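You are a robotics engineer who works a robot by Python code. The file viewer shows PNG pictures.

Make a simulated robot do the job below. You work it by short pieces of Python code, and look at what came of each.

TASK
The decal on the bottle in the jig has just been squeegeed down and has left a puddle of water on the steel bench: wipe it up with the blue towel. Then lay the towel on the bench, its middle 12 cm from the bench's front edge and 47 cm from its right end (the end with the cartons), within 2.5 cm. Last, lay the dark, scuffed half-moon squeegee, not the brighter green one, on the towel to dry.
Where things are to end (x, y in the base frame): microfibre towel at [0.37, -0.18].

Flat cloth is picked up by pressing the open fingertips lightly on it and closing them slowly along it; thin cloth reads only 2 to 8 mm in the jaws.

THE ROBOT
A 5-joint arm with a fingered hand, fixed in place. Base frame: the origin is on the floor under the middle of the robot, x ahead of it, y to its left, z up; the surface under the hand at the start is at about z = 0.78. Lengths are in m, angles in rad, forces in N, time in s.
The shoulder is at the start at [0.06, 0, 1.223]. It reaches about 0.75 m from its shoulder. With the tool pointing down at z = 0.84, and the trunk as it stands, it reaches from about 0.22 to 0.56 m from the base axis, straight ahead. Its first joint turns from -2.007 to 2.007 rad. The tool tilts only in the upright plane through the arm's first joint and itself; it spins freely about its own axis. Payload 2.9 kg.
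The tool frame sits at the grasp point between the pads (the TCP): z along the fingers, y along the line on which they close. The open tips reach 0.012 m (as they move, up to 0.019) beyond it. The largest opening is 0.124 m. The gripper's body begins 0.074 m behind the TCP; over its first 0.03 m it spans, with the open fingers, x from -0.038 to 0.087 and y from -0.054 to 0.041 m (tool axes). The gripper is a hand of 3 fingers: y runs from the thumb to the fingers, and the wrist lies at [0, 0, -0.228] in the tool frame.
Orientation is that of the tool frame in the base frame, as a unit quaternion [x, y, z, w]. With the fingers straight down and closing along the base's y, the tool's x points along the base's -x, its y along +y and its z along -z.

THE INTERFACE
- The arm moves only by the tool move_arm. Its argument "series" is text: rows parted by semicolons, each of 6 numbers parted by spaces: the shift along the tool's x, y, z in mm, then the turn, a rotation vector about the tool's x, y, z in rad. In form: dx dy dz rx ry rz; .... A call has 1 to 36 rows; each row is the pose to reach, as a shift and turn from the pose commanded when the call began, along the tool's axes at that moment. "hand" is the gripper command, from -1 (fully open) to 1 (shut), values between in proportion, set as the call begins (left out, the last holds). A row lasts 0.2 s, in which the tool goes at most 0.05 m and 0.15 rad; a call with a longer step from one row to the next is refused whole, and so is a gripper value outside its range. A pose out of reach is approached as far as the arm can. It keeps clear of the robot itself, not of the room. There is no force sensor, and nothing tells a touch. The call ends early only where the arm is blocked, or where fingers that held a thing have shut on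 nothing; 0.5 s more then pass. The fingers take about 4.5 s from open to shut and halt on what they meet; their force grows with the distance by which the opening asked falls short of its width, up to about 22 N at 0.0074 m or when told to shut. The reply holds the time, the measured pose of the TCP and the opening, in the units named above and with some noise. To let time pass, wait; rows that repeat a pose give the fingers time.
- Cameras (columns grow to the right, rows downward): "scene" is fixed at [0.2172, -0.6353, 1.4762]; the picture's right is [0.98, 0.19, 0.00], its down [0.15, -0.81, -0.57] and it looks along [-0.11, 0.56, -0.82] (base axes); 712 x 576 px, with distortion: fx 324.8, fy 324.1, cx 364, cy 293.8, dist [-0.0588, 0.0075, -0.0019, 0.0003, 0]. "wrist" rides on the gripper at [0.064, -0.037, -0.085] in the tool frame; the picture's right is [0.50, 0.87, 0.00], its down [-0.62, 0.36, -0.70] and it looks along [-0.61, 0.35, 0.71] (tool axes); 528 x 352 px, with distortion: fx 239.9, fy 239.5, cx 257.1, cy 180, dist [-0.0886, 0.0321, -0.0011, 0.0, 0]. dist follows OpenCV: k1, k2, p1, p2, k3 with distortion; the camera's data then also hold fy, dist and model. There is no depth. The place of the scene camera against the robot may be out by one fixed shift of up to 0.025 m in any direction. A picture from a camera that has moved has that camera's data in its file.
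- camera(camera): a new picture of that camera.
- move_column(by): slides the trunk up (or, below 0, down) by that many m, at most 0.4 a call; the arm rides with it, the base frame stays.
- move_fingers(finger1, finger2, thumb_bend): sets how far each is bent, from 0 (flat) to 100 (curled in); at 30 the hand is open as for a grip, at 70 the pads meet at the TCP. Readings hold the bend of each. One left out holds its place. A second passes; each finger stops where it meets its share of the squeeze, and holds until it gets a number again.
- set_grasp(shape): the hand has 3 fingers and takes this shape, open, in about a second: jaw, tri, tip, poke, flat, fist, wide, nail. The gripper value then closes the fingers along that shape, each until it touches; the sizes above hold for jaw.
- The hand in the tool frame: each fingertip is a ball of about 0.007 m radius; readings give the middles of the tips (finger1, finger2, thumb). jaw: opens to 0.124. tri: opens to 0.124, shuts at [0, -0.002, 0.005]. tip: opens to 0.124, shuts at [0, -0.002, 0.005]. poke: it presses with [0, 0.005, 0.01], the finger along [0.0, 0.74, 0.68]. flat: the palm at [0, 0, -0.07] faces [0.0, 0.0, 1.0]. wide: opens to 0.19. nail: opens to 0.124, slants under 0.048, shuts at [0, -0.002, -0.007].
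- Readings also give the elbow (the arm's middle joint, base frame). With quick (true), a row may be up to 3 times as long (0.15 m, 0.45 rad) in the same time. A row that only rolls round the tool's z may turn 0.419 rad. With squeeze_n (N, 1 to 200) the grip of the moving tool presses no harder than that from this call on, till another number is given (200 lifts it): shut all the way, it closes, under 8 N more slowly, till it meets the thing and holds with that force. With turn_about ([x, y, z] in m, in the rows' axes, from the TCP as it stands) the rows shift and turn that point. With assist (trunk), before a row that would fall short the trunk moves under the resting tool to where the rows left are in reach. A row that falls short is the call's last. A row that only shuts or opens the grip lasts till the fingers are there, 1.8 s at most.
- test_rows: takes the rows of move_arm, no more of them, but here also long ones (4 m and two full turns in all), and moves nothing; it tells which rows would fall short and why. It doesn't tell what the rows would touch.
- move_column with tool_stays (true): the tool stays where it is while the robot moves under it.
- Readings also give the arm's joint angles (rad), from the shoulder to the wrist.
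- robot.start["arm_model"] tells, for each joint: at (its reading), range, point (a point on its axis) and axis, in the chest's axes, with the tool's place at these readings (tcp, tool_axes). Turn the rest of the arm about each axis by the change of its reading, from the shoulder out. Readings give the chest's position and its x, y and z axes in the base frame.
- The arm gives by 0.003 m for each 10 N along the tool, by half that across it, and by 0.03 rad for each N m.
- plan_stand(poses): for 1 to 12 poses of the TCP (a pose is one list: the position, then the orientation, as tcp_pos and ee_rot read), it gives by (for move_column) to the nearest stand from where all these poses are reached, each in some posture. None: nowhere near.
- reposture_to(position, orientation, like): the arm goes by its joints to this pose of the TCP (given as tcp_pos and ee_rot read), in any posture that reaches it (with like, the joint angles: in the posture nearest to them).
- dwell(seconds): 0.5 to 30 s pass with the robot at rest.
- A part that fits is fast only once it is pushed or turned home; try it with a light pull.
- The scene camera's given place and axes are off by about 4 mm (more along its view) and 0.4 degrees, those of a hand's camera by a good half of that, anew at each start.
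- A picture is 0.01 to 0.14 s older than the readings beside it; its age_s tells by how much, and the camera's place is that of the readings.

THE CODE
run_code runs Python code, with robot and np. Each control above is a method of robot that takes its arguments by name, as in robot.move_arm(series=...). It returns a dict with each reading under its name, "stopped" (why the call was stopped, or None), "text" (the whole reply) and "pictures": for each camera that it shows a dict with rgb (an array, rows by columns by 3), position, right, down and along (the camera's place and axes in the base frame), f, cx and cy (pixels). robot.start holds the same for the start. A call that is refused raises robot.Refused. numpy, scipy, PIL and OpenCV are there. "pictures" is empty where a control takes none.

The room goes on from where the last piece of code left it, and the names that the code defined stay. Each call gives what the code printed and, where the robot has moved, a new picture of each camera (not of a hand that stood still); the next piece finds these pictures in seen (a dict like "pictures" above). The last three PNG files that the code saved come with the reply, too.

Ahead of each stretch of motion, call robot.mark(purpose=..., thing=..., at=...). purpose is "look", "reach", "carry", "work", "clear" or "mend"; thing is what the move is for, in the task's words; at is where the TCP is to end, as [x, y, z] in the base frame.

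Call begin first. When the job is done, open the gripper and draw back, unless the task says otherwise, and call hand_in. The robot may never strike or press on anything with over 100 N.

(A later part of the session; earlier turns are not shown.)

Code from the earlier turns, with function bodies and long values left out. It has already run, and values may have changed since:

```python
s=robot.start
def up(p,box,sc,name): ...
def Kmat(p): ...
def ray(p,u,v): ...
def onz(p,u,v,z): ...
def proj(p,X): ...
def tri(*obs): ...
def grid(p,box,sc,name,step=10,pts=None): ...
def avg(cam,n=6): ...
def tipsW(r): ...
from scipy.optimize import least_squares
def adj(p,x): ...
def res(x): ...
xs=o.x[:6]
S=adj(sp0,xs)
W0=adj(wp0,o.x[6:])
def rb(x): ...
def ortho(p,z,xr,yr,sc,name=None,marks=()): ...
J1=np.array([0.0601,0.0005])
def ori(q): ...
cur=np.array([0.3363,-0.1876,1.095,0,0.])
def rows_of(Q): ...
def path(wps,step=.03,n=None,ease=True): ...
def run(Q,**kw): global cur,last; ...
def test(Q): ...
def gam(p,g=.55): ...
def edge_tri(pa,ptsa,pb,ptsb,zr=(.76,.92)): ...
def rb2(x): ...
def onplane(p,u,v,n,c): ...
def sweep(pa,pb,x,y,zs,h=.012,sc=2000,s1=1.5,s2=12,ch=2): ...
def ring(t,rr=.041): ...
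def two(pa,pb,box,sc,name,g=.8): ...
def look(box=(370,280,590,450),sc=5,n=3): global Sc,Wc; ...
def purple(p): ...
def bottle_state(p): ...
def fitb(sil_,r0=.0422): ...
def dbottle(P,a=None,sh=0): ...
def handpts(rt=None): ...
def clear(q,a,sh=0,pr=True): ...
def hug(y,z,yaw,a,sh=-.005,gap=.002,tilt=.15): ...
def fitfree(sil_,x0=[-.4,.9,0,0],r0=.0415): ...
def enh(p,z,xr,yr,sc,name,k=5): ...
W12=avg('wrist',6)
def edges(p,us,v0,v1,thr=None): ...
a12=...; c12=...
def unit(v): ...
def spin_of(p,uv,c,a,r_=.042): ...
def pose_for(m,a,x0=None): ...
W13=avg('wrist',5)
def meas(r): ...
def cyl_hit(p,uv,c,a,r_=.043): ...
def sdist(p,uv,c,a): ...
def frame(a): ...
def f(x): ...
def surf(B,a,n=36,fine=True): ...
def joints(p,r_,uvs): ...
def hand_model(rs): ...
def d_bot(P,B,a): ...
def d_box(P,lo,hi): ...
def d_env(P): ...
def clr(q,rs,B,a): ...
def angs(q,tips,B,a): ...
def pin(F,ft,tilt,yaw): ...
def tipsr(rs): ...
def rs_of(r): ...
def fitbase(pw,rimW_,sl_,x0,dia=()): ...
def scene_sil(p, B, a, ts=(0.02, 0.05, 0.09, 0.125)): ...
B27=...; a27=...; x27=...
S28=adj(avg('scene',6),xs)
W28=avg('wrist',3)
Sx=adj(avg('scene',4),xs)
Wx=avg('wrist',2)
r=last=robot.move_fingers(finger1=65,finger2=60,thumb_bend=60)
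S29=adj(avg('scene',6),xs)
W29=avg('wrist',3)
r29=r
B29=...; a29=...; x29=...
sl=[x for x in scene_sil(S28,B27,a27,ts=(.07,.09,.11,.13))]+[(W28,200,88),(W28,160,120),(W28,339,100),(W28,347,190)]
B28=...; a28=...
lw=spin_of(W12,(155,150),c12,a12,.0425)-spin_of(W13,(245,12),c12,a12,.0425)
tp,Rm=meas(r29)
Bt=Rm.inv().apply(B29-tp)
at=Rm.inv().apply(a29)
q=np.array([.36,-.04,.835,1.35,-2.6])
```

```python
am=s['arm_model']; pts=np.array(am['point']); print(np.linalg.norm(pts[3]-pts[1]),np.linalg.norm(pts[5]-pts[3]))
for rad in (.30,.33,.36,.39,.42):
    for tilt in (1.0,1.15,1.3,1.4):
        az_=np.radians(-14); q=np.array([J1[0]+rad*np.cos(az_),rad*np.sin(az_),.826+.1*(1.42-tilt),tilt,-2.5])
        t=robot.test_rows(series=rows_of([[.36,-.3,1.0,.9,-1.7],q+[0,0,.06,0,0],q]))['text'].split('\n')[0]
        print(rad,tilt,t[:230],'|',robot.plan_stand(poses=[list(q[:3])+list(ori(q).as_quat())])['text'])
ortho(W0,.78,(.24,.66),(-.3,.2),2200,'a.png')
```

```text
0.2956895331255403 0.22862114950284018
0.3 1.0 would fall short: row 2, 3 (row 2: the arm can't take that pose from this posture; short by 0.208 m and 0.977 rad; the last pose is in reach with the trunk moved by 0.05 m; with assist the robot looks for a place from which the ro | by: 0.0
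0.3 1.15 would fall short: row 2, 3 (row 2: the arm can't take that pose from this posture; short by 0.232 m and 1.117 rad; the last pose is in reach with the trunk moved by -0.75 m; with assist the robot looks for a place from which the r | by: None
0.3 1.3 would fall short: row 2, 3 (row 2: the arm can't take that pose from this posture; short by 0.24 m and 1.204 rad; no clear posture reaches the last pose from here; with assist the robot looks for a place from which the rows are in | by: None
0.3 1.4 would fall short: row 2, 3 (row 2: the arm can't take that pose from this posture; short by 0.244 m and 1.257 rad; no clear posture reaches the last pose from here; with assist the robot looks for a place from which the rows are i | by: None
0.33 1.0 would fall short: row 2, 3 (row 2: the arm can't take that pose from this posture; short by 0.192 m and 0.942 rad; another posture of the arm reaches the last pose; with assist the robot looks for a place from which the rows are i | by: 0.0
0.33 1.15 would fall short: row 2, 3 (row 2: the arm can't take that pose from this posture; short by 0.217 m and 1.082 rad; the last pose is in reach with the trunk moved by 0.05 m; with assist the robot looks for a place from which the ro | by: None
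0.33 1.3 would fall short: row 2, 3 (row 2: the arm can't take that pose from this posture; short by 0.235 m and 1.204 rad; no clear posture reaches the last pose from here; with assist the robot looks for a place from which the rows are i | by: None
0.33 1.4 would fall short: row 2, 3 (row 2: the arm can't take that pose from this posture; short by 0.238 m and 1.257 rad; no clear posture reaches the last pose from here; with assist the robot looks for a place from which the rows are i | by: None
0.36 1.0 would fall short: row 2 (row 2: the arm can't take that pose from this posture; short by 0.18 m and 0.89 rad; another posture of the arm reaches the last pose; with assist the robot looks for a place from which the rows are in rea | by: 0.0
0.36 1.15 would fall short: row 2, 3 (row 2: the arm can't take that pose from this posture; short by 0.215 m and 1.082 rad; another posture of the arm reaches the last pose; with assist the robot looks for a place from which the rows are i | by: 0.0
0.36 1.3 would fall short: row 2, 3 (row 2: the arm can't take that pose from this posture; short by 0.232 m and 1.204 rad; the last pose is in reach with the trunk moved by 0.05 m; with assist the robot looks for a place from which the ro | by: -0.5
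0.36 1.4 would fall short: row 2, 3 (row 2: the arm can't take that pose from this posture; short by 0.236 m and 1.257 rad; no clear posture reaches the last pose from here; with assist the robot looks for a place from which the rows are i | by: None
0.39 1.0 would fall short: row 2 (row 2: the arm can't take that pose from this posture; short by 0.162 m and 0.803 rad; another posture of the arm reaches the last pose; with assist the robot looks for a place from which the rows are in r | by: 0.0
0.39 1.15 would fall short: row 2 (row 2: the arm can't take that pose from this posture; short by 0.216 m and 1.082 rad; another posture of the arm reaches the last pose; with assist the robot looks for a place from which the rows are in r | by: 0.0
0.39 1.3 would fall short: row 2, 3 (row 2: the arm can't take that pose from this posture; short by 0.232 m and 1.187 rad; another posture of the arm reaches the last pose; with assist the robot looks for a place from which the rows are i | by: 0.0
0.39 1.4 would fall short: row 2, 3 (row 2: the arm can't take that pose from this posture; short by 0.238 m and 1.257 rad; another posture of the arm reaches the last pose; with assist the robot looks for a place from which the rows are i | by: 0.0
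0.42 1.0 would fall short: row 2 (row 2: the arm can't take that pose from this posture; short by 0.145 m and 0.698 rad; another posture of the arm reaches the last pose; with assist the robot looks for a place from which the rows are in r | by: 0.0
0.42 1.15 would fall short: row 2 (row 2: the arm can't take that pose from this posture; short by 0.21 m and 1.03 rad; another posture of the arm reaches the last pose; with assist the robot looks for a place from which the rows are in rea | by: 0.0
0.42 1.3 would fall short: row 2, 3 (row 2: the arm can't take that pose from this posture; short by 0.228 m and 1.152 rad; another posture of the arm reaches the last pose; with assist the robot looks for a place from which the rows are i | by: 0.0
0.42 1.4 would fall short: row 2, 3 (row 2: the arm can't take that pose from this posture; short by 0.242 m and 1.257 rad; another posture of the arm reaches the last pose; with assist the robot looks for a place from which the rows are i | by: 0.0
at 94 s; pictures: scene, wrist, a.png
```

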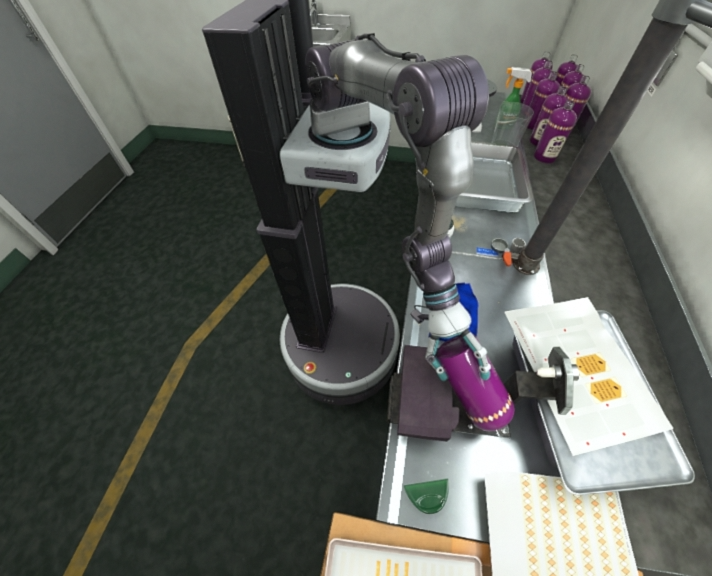

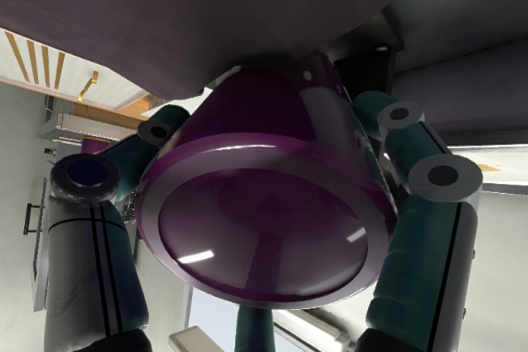

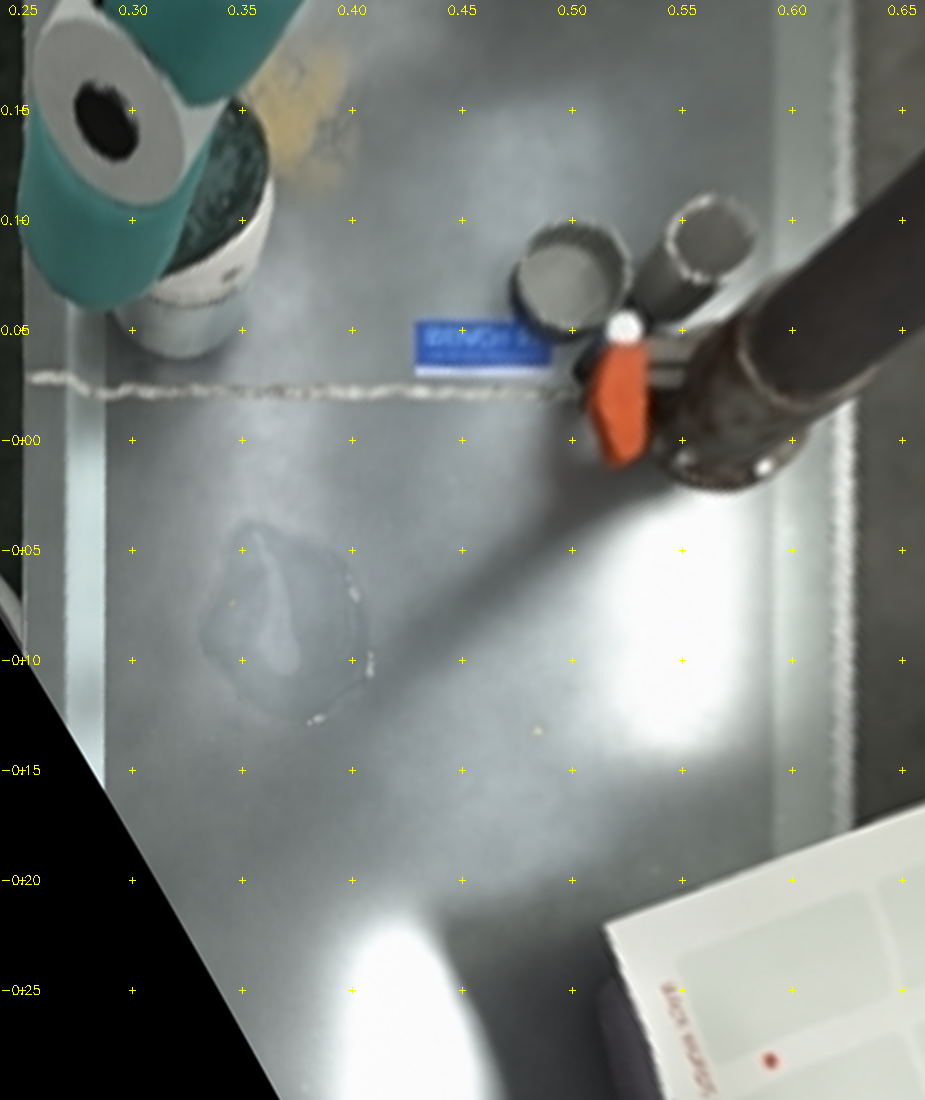

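```python
robot.mark(purpose='mend',thing='bottle in the jig',at=[.358,-.376,.945])
r=run(path([[.358,-.376,.945,.8,-1.22]],n=5))
S30=adj(avg('scene',6),xs); W30=avg('wrist',3); r30=r
two(S29,S30,(410,290,560,440),4,'a.png'); two(W29,W30,(0,0,528,352),1.4,'b.png',.6)
```

```text
stopped None t 95.6 cmd [ 0.358 -0.376  0.945  0.8   -1.22 ] tcp [0.3584, -0.374, 0.9455] err [0.0004 0.002  0.0005] rot err [0.005  0.0043 0.0006] open 0.0617 bend [38.0, 45.0, 56.0] 
 tips [[0.0482, 0.0278, 0.0049], [-0.0391, 0.0225, 0.0073], [0.0003, -0.0316, 0.0057]] j [0.901, 1.086, 0.0, 2.028, 0.0, -0.768, -1.253]
at 96 s; pictures: scene, wrist, a.png, b.png
```

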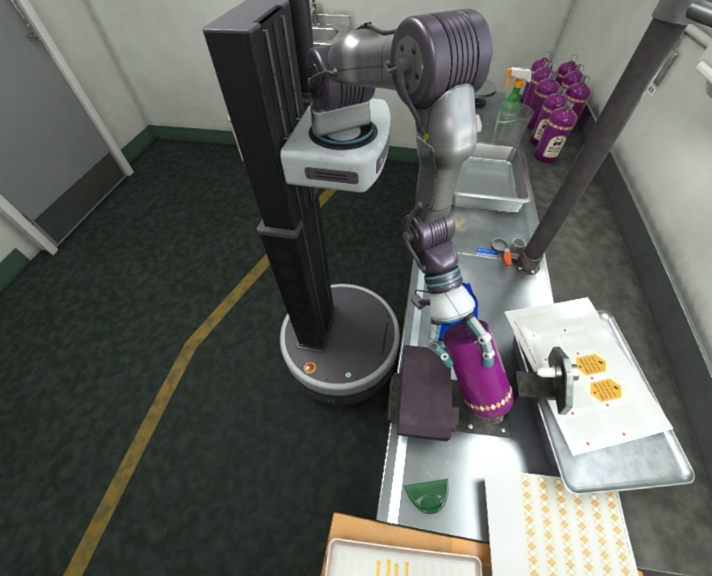

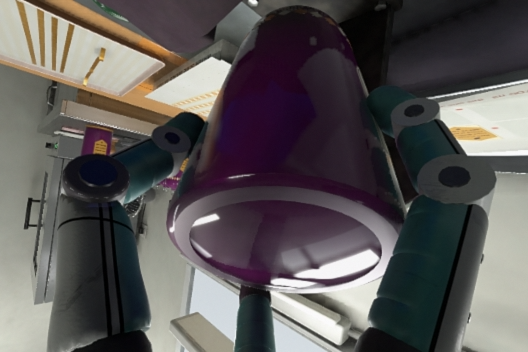

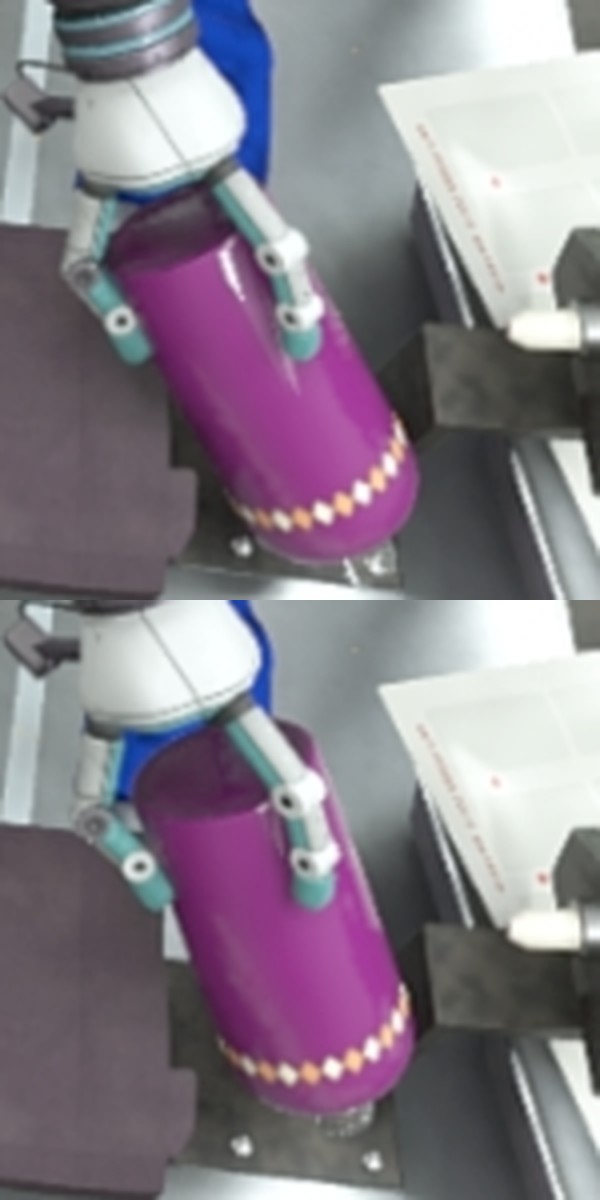

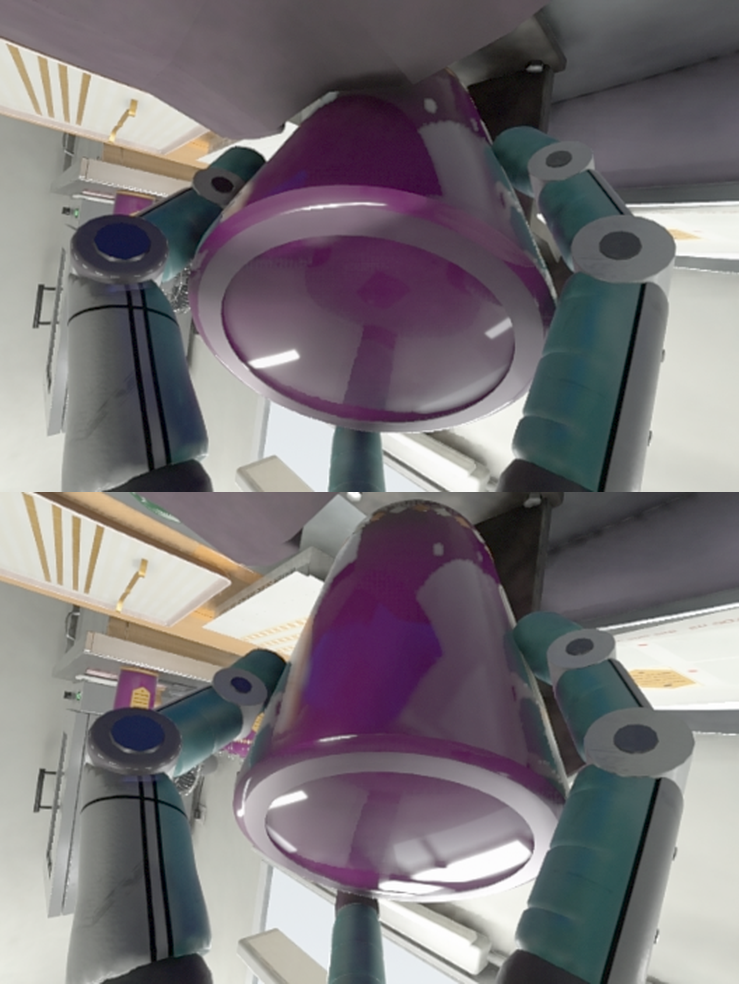

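```python
grid(gam(W30,.6),(100,0,480,330),3,'a.png',step=20)
grid(gam(S30,.6),(420,300,540,445),8,'b.png',pts=tipsW(r30))
B30,a30,x30=fitbase(W30,[(190,235),(205,214),(240,202),(280,199),(330,206),(365,224),(381,248),(365,272),(330,284),(290,287),(240,277),(205,258)],[(S,447,352),(S,465,402),(S,486,338),(S,506,376),(W30,222,100),(W30,200,160),(W30,361,75),(W30,385,150)],x29)
P=surf(B30,a30,72); print('lowest',P[P[:,2].argmin()],np.degrees(np.arcsin(a30[2])))
tp,Rm=meas(r30); print(Rm.inv().apply(B30-tp),Rm.inv().apply(a30),angs(cur,np.array(r30['fingertips']),B30,a30),clr(cur,rs_of(r30),B30,a30))
for t in tipsW(r30): D=t-B30; print(np.linalg.norm(D-a30*(D@a30)))
```

```text
[ 0.2624 -0.2783  0.9192] [ 0.7873 -0.4818 -0.3847] [ 0.4309 -0.3814  0.8369] [-27.   15.9  17.5  -5.2  -6.5 -16.2 -12.   -6.5  -1.5   0.9   3.    4.3
   5.2   5.    3.9   1.6  -0.7  -2.7  -3.9  -3.3]
lowest [ 0.3749 -0.3472  0.8198] -22.625798239098728
[ 0.1025 -0.0504 -0.0775] [-0.2173  0.4065  0.8874] [(118, 17), (136, -18), (105, -46)] {'body': (24, 101), 'cam': (-17, 79), 'f1': (-4, 43), 'f2': (70, 101), 'th': (35, 59)}
0.04729290155000298
0.11899908881624852
0.08349579741741105
at 96 s; pictures: a.png, b.png
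```

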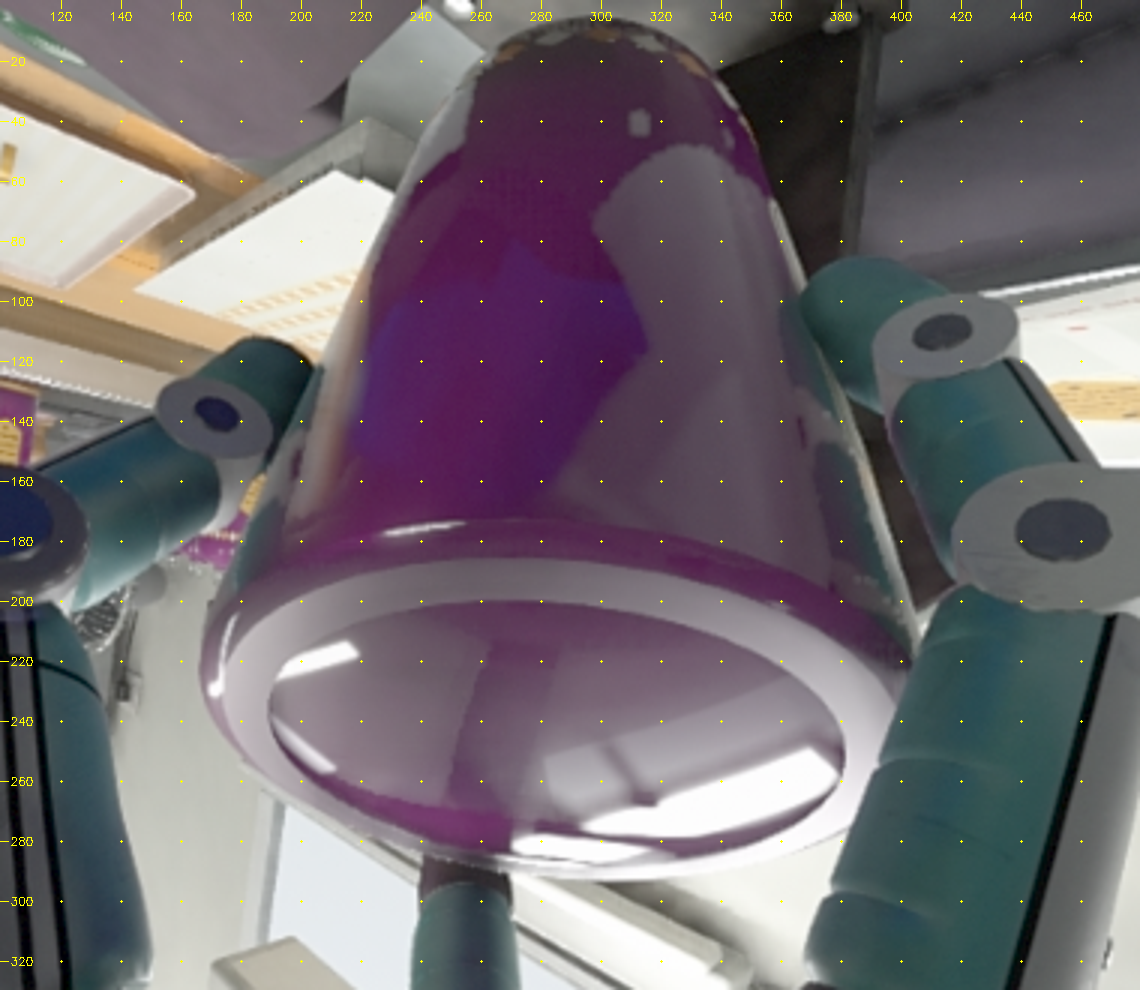

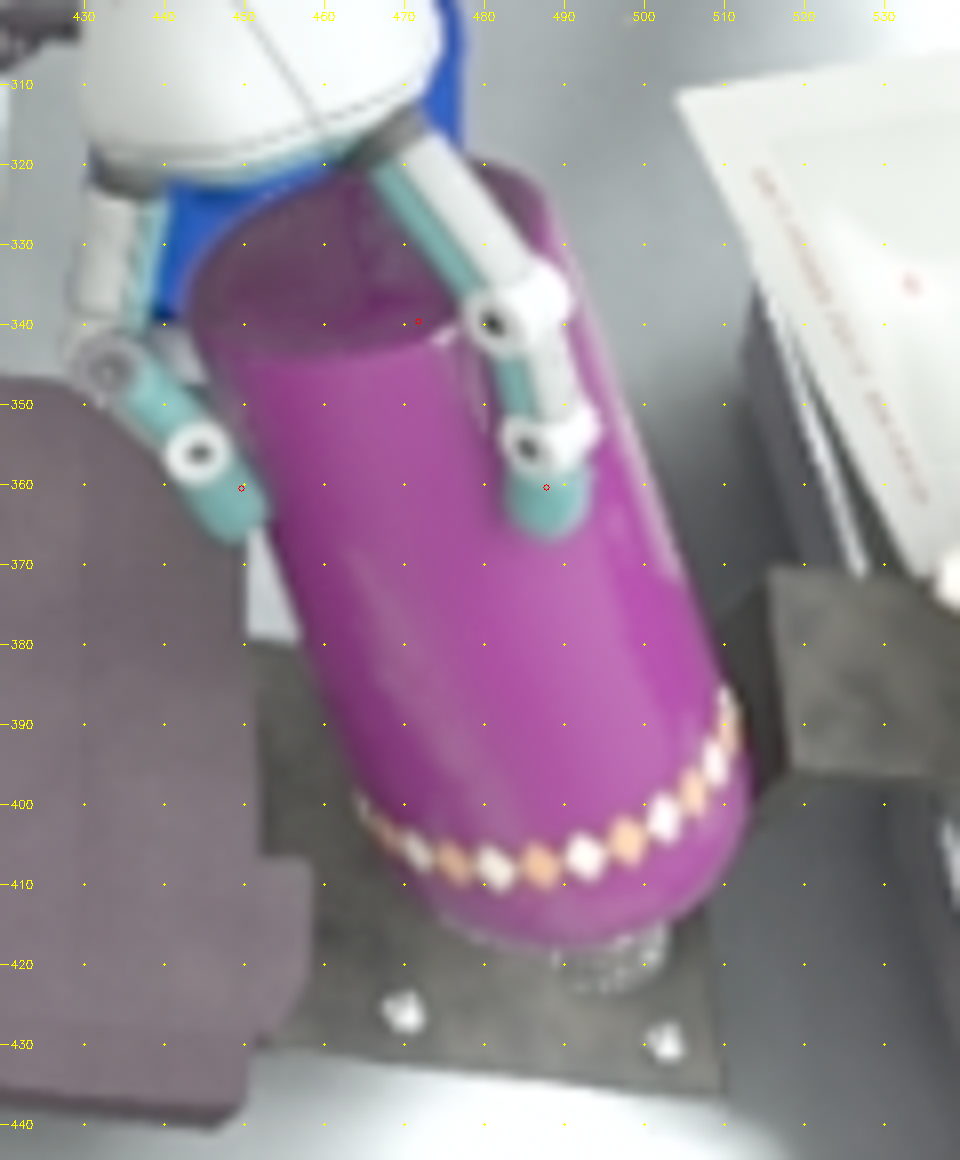

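```python
B30,a30,x30=fitbase(W30,[(190,235),(205,214),(240,202),(280,199),(330,206),(365,224),(381,248),(365,272),(330,284),(290,287),(240,277),(205,258)],[(S,447,352),(S,465,402),(S,492,337),(S,506,376),(W30,218,100),(W30,195,155),(W30,360,75),(W30,387,150)],[.355,-.35,.97,-.9,-1.7])
P=surf(B30,a30,72); print('lowest',P[P[:,2].argmin()],np.degrees(np.arcsin(a30[2])))
tp,Rm=meas(r30); print(Rm.inv().apply(B30-tp),Rm.inv().apply(a30),angs(cur,np.array(r30['fingertips']),B30,a30),clr(cur,rs_of(r30),B30,a30))
for t in tipsW(r30): D=t-B30; print(np.linalg.norm(D-a30*(D@a30)))
print(proj(S,B30+.214*a30),[(cyl_hit(S,uv,B30,a30,.0425)-B30)@a30 for uv in [(481.3,408),(492.7,406.5)]],spin_of(S,(497,357),B30,a30,.0425))
```

```text
[ 0.347  -0.3464  0.976 ] [ 0.4879 -0.437  -0.7556] [ 0.4514 -0.44    0.8143] [-1.2  1.3 -2.2  0.4 -0.1 -1.   0.9  0.3  0.6 -0.2 -0.6 -0.1  0.7 -0.5
 -0.6 -0.7 -0.8  1.8 -0.4 -1.3]
lowest [ 0.4436 -0.433   0.8053] -49.077776178714956
[ 0.001   0.0082 -0.0419] [0.1163 0.0788 0.9901] [(55, 135), (46, -14), (45, -106)] {'body': (23, 101), 'cam': (47, 79), 'f1': (-7, 43), 'f2': (-3, 101), 'th': (-5, 59)}
0.0441880841350242
0.04681005678465126
0.043889256706889826
[[495.2063 417.7206]] [np.float64(0.14386326843763805), np.float64(0.1436013728016725)] 22.425682114081678
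at 96 s; pictures: none, as the robot has not moved
```

```python
Bt=Rm.inv().apply(B30-tp); at=Rm.inv().apply(a30); Mt=Bt+.214*at
def d_env2(P):
    # paper and tray, towel, pole
    n=unit([-.93,-.36]); e=unit([.93,.36]); Pl=np.stack([(P[:,:2]-[.4605,-.22])@e,(P[:,:2]-[.4605,-.22])@np.array([-e[1],e[0]]),P[:,2]],1)
    return np.min([d_env(P),d_box(Pl,[0,-.3,.85],[.21,0,.873]),d_box(Pl,[0,-.35,.78],[.23,-.035,.86]),d_box(P,[.31,-.28,.78],[.425,-.10,.80]),d_box(P,[.24,-.475,.78],[.49,-.36,.792]),np.hypot(P[:,0]-.565,P[:,1]-.012)-.03],0)
def bottle_at(q): R=ori(q); return R.apply(Bt)+q[:3],R.apply(at)
def chk(Q,rs=None,pr=True):
    out=[]
    for q in Q:
        B,a=bottle_at(q); db=d_env2(surf(B,a,24)).min()
        dh=min(d_env2(ori(q).apply(P)+q[:3]).min()-rr for P,rr in hand_model(rs or rs_of(last)).values())
        out.append((db,dh))
        if pr: print(q,(B+.214*a).round(3),a.round(2),round(db,3),round(dh,3))
    return np.array(out)
Q=path([[.385,-.365,.98,.5,-1.27],[.40,-.32,1.01,.2,-1.35],[.392,-.2,1.025,.03,-1.6],[.40,-.05,.975,-.07,-1.85]],n=18)
c=chk(Q); test(Q); assert c.min()>.004
robot.mark(purpose='mend',thing='bottle in the jig',at=[.40,-.05,.95])
r=run(Q)
S31=adj(avg('scene',8),xs); W31=avg('wrist',3); r31=r
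tp,Rm=meas(r)
grid(gam(S31,.7),(420,170,550,310),8,'a.png',pts=surf(tp+Rm.apply(Bt),Rm.apply(at),12,False)); two(W30,W31,(0,0,528,352),1.4,'b.png',.6)
```

```text
[ 0.3629 -0.3757  0.9506  0.7543 -1.2258] [ 0.454 -0.437  0.816] [ 0.47 -0.41 -0.78] -0.004 0.051
[ 0.3686 -0.3744  0.9575  0.6981 -1.234 ] [ 0.456 -0.429  0.817] [ 0.45 -0.37 -0.81] -0.008 0.061
[ 0.3748 -0.372   0.9653  0.6318 -1.2449] [ 0.457 -0.418  0.819] [ 0.42 -0.32 -0.85] -0.011 0.073
[ 0.381  -0.3682  0.9738  0.5564 -1.2587] [ 0.457 -0.405  0.822] [ 0.39 -0.27 -0.88] -0.013 0.086
[ 0.3868 -0.3631  0.9829  0.4725 -1.2755] [ 0.456 -0.39   0.826] [ 0.35 -0.21 -0.91] -0.011 0.088
[ 0.3928 -0.3531  0.993   0.3745 -1.2951] [ 0.453 -0.367  0.831] [ 0.3  -0.13 -0.95] -0.006 0.084
[ 0.398  -0.3377  1.0029  0.2746 -1.3198] [ 0.449 -0.339  0.837] [ 0.24 -0.06 -0.97] 0.004 0.081
[ 0.4    -0.3183  1.0105  0.1946 -1.3533] [ 0.443 -0.31   0.842] [ 0.19 -0.   -0.98] 0.024 0.081
[ 0.3982 -0.2899  1.0165  0.1345 -1.4121] [ 0.436 -0.275  0.848] [ 0.16  0.04 -0.99] 0.027 0.086
[ 0.3949 -0.2532  1.0216  0.0843 -1.4913] [ 0.429 -0.234  0.852] [ 0.14  0.07 -0.99] 0.021 0.097
[ 0.3924 -0.2158  1.0246  0.0448 -1.5694] [ 0.424 -0.194  0.855] [ 0.12  0.09 -0.99] 0.028 0.116
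[ 0.3921 -0.1835  1.0243  0.0151 -1.6303] [ 0.421 -0.16   0.855] [ 0.1   0.1  -0.99] 0.042 0.137
[ 0.3926 -0.154   1.0198 -0.0105 -1.6833] [ 0.419 -0.13   0.85 ] [ 0.08  0.11 -0.99] 0.048 0.144
[ 0.3936 -0.1269  1.0122 -0.0316 -1.73  ] [ 0.417 -0.103  0.842] [ 0.07  0.11 -0.99] 0.04 0.126
[ 0.3949 -0.1028  1.0028 -0.0478 -1.7699] [ 0.417 -0.08   0.832] [ 0.06  0.11 -0.99] 0.031 0.111
[ 0.3966 -0.0818  0.9929 -0.059  -1.803 ] [ 0.417 -0.06   0.822] [ 0.05  0.11 -0.99] 0.033 0.098
[ 0.3983 -0.0642  0.9834 -0.0661 -1.8296] [ 0.418 -0.043  0.812] [ 0.04  0.1  -0.99] 0.03 0.086
[ 0.4   -0.05   0.975 -0.07  -1.85 ] [ 0.419 -0.03   0.803] [ 0.04  0.1  -0.99] 0.022 0.078
every row is in reach
fingertips at the last pose, as now bent (base frame): [[0.439, -0.01, 0.968], [0.41, -0.093, 0.967], [0.369, -0.041, 0.972]]
Traceback (most recent call last):
  File "code68", line 17, in <module>
    c=chk(Q); test(Q); assert c.min()>.004
                              ^^^^^^^^^^^^
AssertionError
at 96 s; pictures: scene, wrist
```

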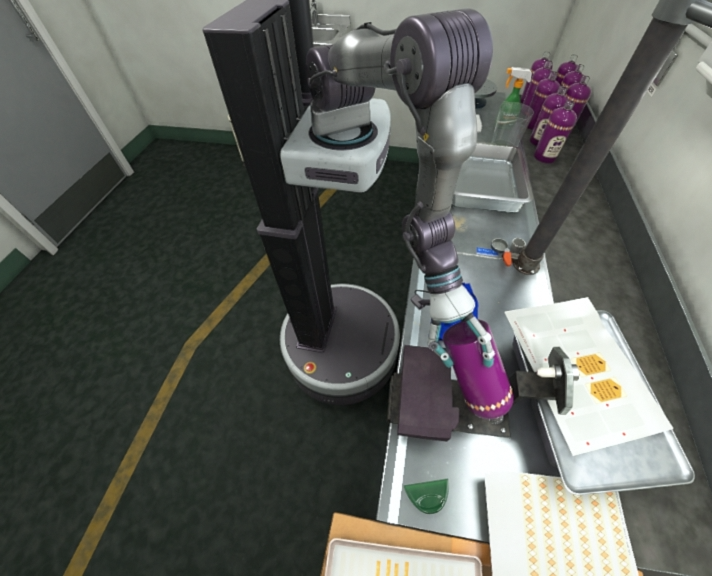

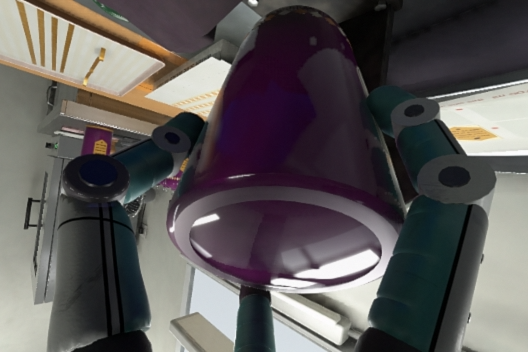

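```python
Q=path([[.36,-.363,.98,.52,-1.27],[.376,-.325,1.01,.2,-1.35],[.38,-.2,1.025,.03,-1.6],[.385,-.065,.975,-.07,-1.85]],n=18)
c=chk(Q,pr=False); print(c.T.round(3)); assert c[1:].min()>.001 and c[0].min()>-.002
robot.mark(purpose='mend',thing='bottle in the jig',at=[.385,-.065,.95])
r=run(Q)
S31=adj(avg('scene',8),xs); W31=avg('wrist',3); r31=r
tp,Rm=meas(r)
grid(gam(S31,.7),(420,170,550,310),8,'a.png',pts=surf(tp+Rm.apply(Bt),Rm.apply(at),12,False)); two(W30,W31,(0,0,528,352),1.4,'b.png',.6)
```

```text
[[0.001 0.003 0.006 0.008 0.01  0.012 0.016 0.02  0.031 0.037 0.034 0.043
  0.049 0.042 0.032 0.025 0.031 0.022]
 [0.05  0.058 0.068 0.079 0.092 0.107 0.106 0.103 0.104 0.108 0.121 0.138
  0.149 0.143 0.128 0.117 0.106 0.098]]
stopped None t 100.4 cmd [ 0.385 -0.065  0.975 -0.07  -1.85 ] tcp [0.3846, -0.0649, 0.9771] err [-0.0004  0.0001  0.0021] rot err [-0.0007  0.0038  0.0039] open 0.062 bend [38.0, 45.0, 56.0] 
 tips [[0.0482, 0.0278, 0.0049], [-0.0391, 0.0225, 0.0073], [0.0003, -0.0316, 0.0057]] j [0.197, 0.805, 0.0, 1.969, 0.0, 0.438, 0.079]
at 100 s; pictures: scene, wrist, a.png, b.png
```

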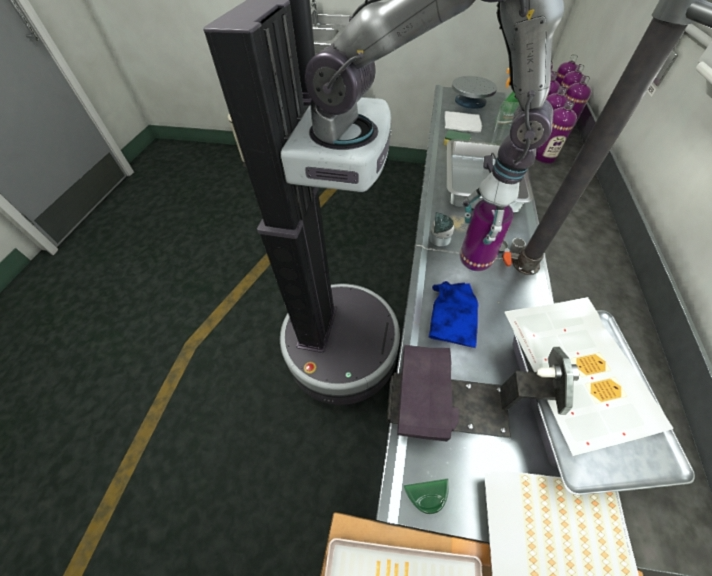

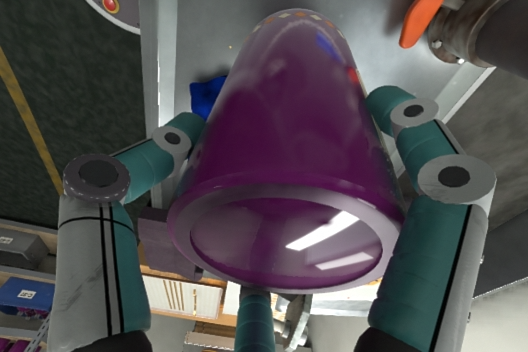

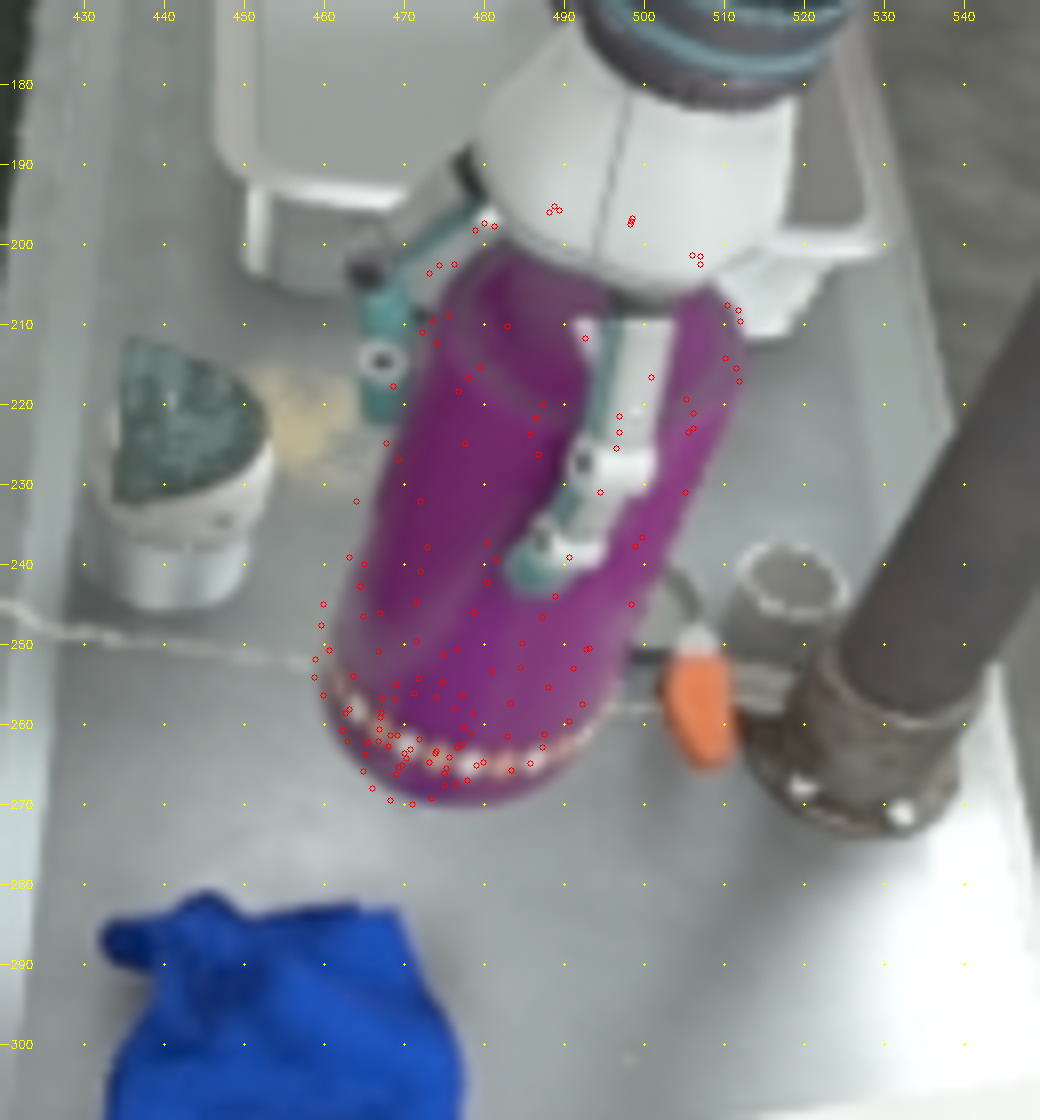

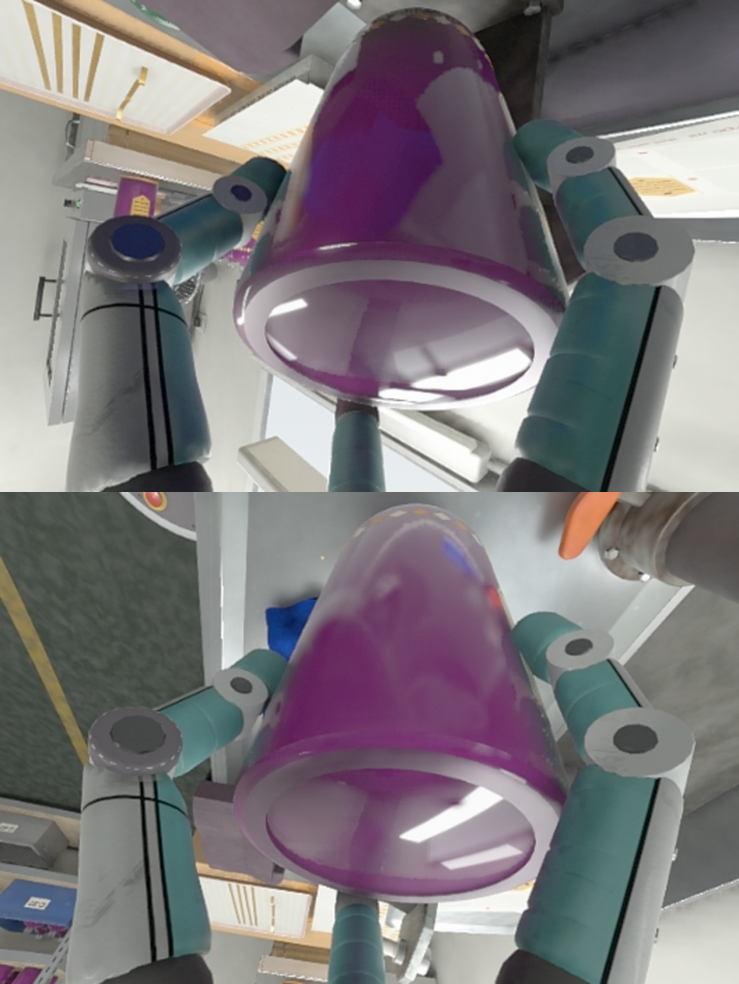

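```python
robot.mark(purpose='mend',thing='bottle in the jig',at=[.385,-.065,.951])
r=run(path([[.385,-.065,.951,-.07,-1.85]],n=5))
Wa=avg('wrist',2)
r=last=robot.move_fingers(finger1=37,finger2=40,thumb_bend=45); print(r['bend'],r['fingertips'],r['tcp_pos'],rs_of(r))
S32=adj(avg('scene',8),xs); W32=avg('wrist',3); r32=r
tp,Rm=meas(r)
grid(gam(S32,.7),(420,170,550,310),8,'a.png',pts=surf(tp+Rm.apply(Bt),Rm.apply(at),12,False)); two(Wa,W32,(0,0,528,352),1.6,'b.png',.6)
```

```text
stopped None t 101.9 cmd [ 0.385 -0.065  0.951 -0.07  -1.85 ] tcp [0.3859, -0.0657, 0.9512] err [ 0.0009 -0.0007  0.0002] rot err [-0.0007  0.0038  0.0039] open 0.062 bend [38.0, 45.0, 56.0] 
 tips [[0.0482, 0.0278, 0.0049], [-0.0391, 0.0225, 0.0073], [0.0003, -0.0316, 0.0057]] j [0.199, 0.878, 0.0, 1.958, 0.0, 0.377, 0.077]
[37.0, 40.0, 41.0] [[0.0492, 0.0297, 0.005], [-0.046, 0.0269, 0.0058], [0.0005, -0.046, 0.0054]] [0.3858, -0.0635, 0.9524] [0.057469383153119016, 0.05328799114247036, 0.046002717311045875]
at 104 s; pictures: scene, wrist, a.png, b.png
```

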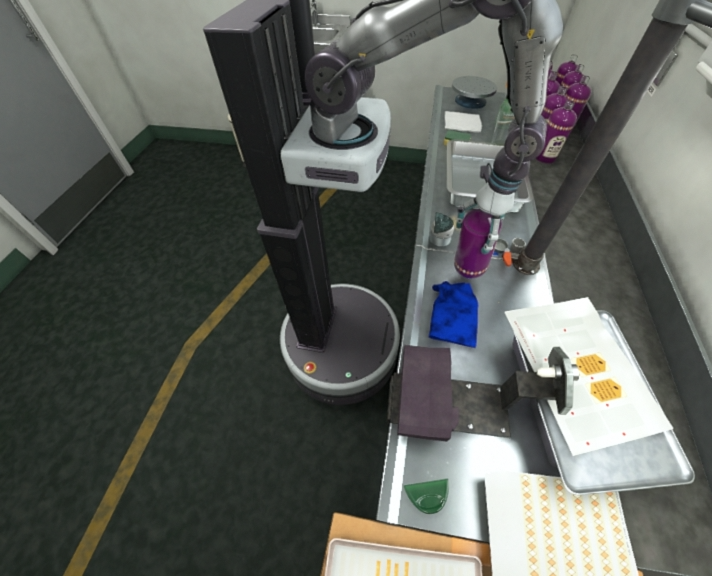

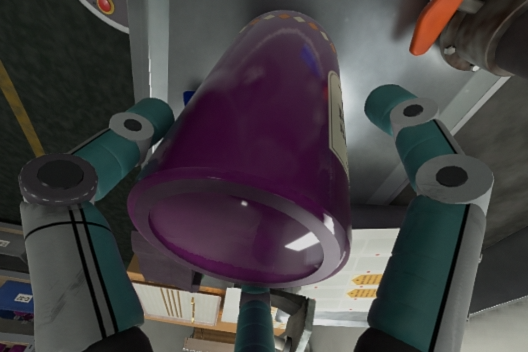

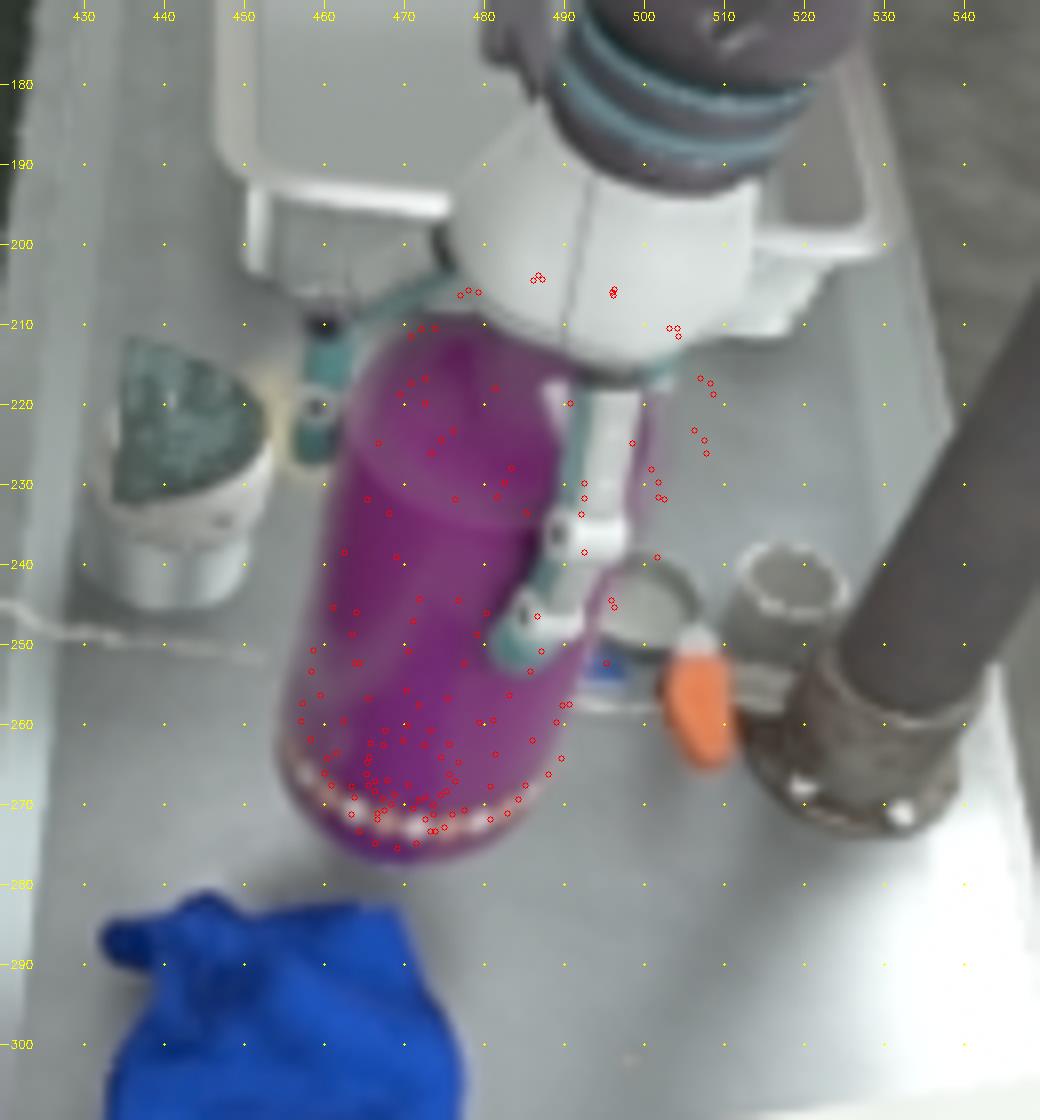

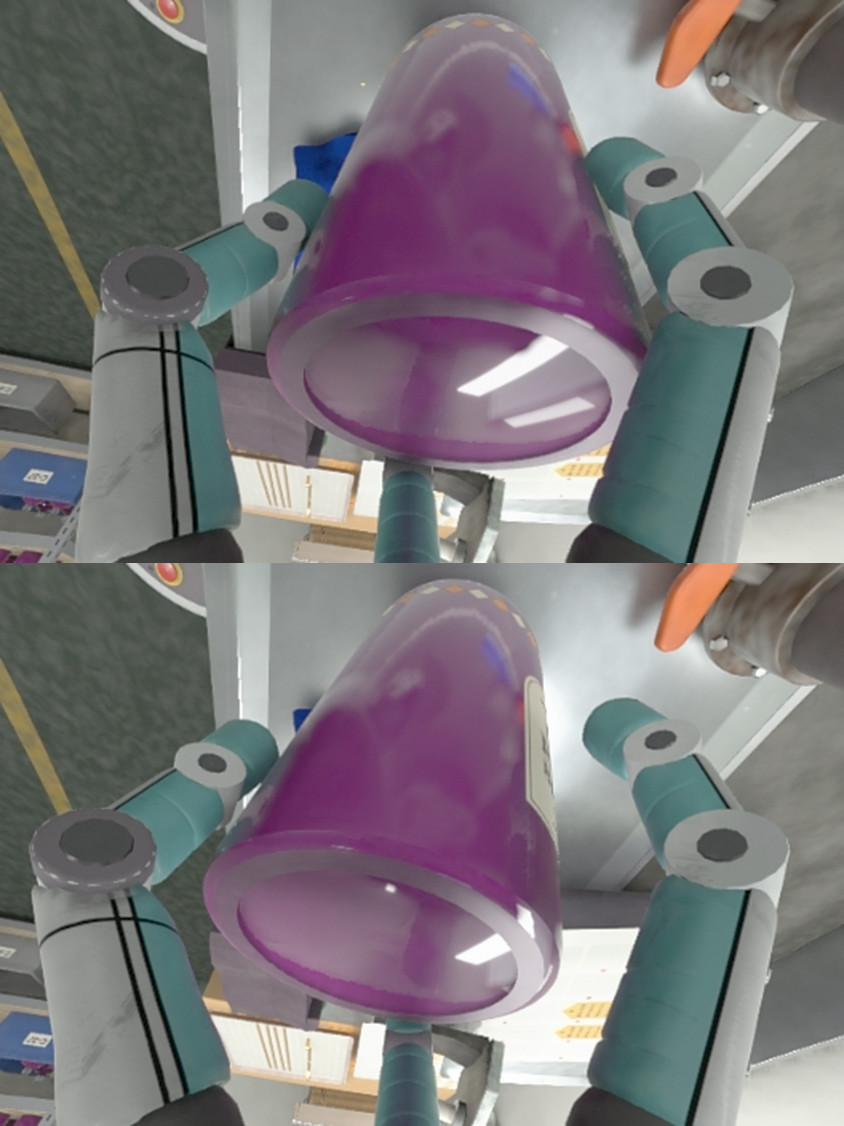

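```python
def fitv(pw,rimW_,sl_,B0,a0_,r0=.042):
    e1_,e2_=unit(np.cross(a0_,[0,1,0])),None; e2_=np.cross(a0_,e1_)
    def un(x): return x[:3],unit(a0_+x[3]*e1_+x[4]*e2_)
    def f(x):
        B,a=un(x); out=[(sdist(p,(u,v),B,a)-r0)/.001 for p,u,v in sl_]
        out+=[(np.linalg.norm(onplane(pw,*uv,a,B)-B)-.0331)/.0007 for uv in rimW_]
        return out+list((B-B0)/.02)
    o_=least_squares(f,[*B0,0,0],x_scale=[.01,.01,.01,.1,.1]); B,a=un(o_.x); print(B,a,B+.214*a,np.round(o_.fun,1)); return B,a
tp,Rm=meas(r32)
B32,a32=fitv(W32,[(148,215),(160,199),(185,191),(225,194),(270,207),(305,228),(323,255),(308,274),(270,279),(225,270),(185,253),(158,233)],[(W32,212,72),(W32,180,118),(W32,342,85),(W32,349,170),(S,460,233),(S,455.5,256),(S,491.5,255)],tp+Rm.apply(Bt)+[-.01,-.005,0],Rm.apply(at))
def az_of(p,uv,B,a):
    X=cyl_hit(p,uv,B,a,.042)-B; X-=a*(X@a); return np.degrees(np.arctan2(X[1],X[0]))
print('far edge az',az_of(W32,(329,90),B32,a32),az_of(W32,(329.5,145),B32,a32),'lean',np.degrees(np.arccos(-a32[2])))
for t in tipsW(r32): D=t-B32; X=D-a32*(D@a32); print(D@a32,np.linalg.norm(X),np.degrees(np.arctan2(X[1],X[0])))
print(clr(cur,rs_of(r32),B32,a32),Rm.inv().apply(B32-tp),Rm.inv().apply(a32))
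```

```text
[ 0.3801 -0.0749  0.9877] [ 0.1228  0.154  -0.9804] [ 0.4064 -0.042   0.7779] [ 0.7 -0.1 -1.6  0.2 -1.4 -0.3  0.9  1.2 -0.5  0.  -0.1  0.4 -0.   0.
  0.3  0.7 -1.  -0.5  1.  -0.3 -0.2 -0.3]
far edge az 63.44637927692538 61.44314713157756 lean 11.363014830583747
0.05540725679115462 0.05961348834237247 46.10867578604811
0.03786071549533791 0.04828399500386659 -73.25678271250403
0.03588746833939271 0.04717531816991725 156.13026434114798
{'body': (25, 184), 'cam': (53, 178), 'f1': (8, 115), 'f2': (0, 157), 'th': (-3, 118)} [-0.0128 -0.0047 -0.035 ] [0.1883 0.1418 0.9718]
at 104 s; pictures: none, as the robot has not moved
```

```python
ctr=np.array([.0017,.0063,.005]); Mb=(B32+.214*a32)
q1=pin(np.r_[Mb[:2],.943],ctr,-.09,-1.87); q2=pin(np.r_[Mb[0]+.001,Mb[1],.937],ctr,-.2,-2.38)
Bv=np.r_[Mb[:2],.993]; av=np.array([0,0,-1.])
for q in(q1,q2): print(q,clr(q,rs_of(last),Bv,av))
r=run(path([q1,q2],n=12))
S33=adj(avg('scene',8),xs); W33=avg('wrist',3); r33=r
grid(gam(S33,.7),(420,170,550,310),8,'a.png',pts=surf(Bv,unit([1e-4,0,-1]),12,False)); grid(gam(W33,.6),(60,0,480,352),2.8,'b.png',step=20)
```

```text
[ 0.4004 -0.0418  0.9486 -0.09   -1.87  ] {'body': (23, 177), 'cam': (47, 176), 'f1': (2, 114), 'f2': (2, 150), 'th': (2, 104)}
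[ 0.4029 -0.0387  0.9431 -0.2    -2.38  ] {'body': (13, 174), 'cam': (43, 179), 'f1': (3, 123), 'f2': (-1, 140), 'th': (1, 93)}
stopped None t 106.5 cmd [ 0.4029 -0.0387  0.9431 -0.2    -2.38  ] tcp [0.4026, -0.0392, 0.9442] err [-0.0003 -0.0005  0.0011] rot err [-0.0014 -0.0045 -0.0016] open 0.075 bend [37.0, 40.0, 42.0] 
 tips [[0.0496, 0.0289, 0.0062], [-0.0472, 0.0273, 0.0049], [0.0003, -0.0453, 0.0052]] j [0.115, 0.981, 0.0, 1.719, 0.0, 0.639, 0.695]
at 106 s; pictures: scene, wrist, a.png, b.png
```

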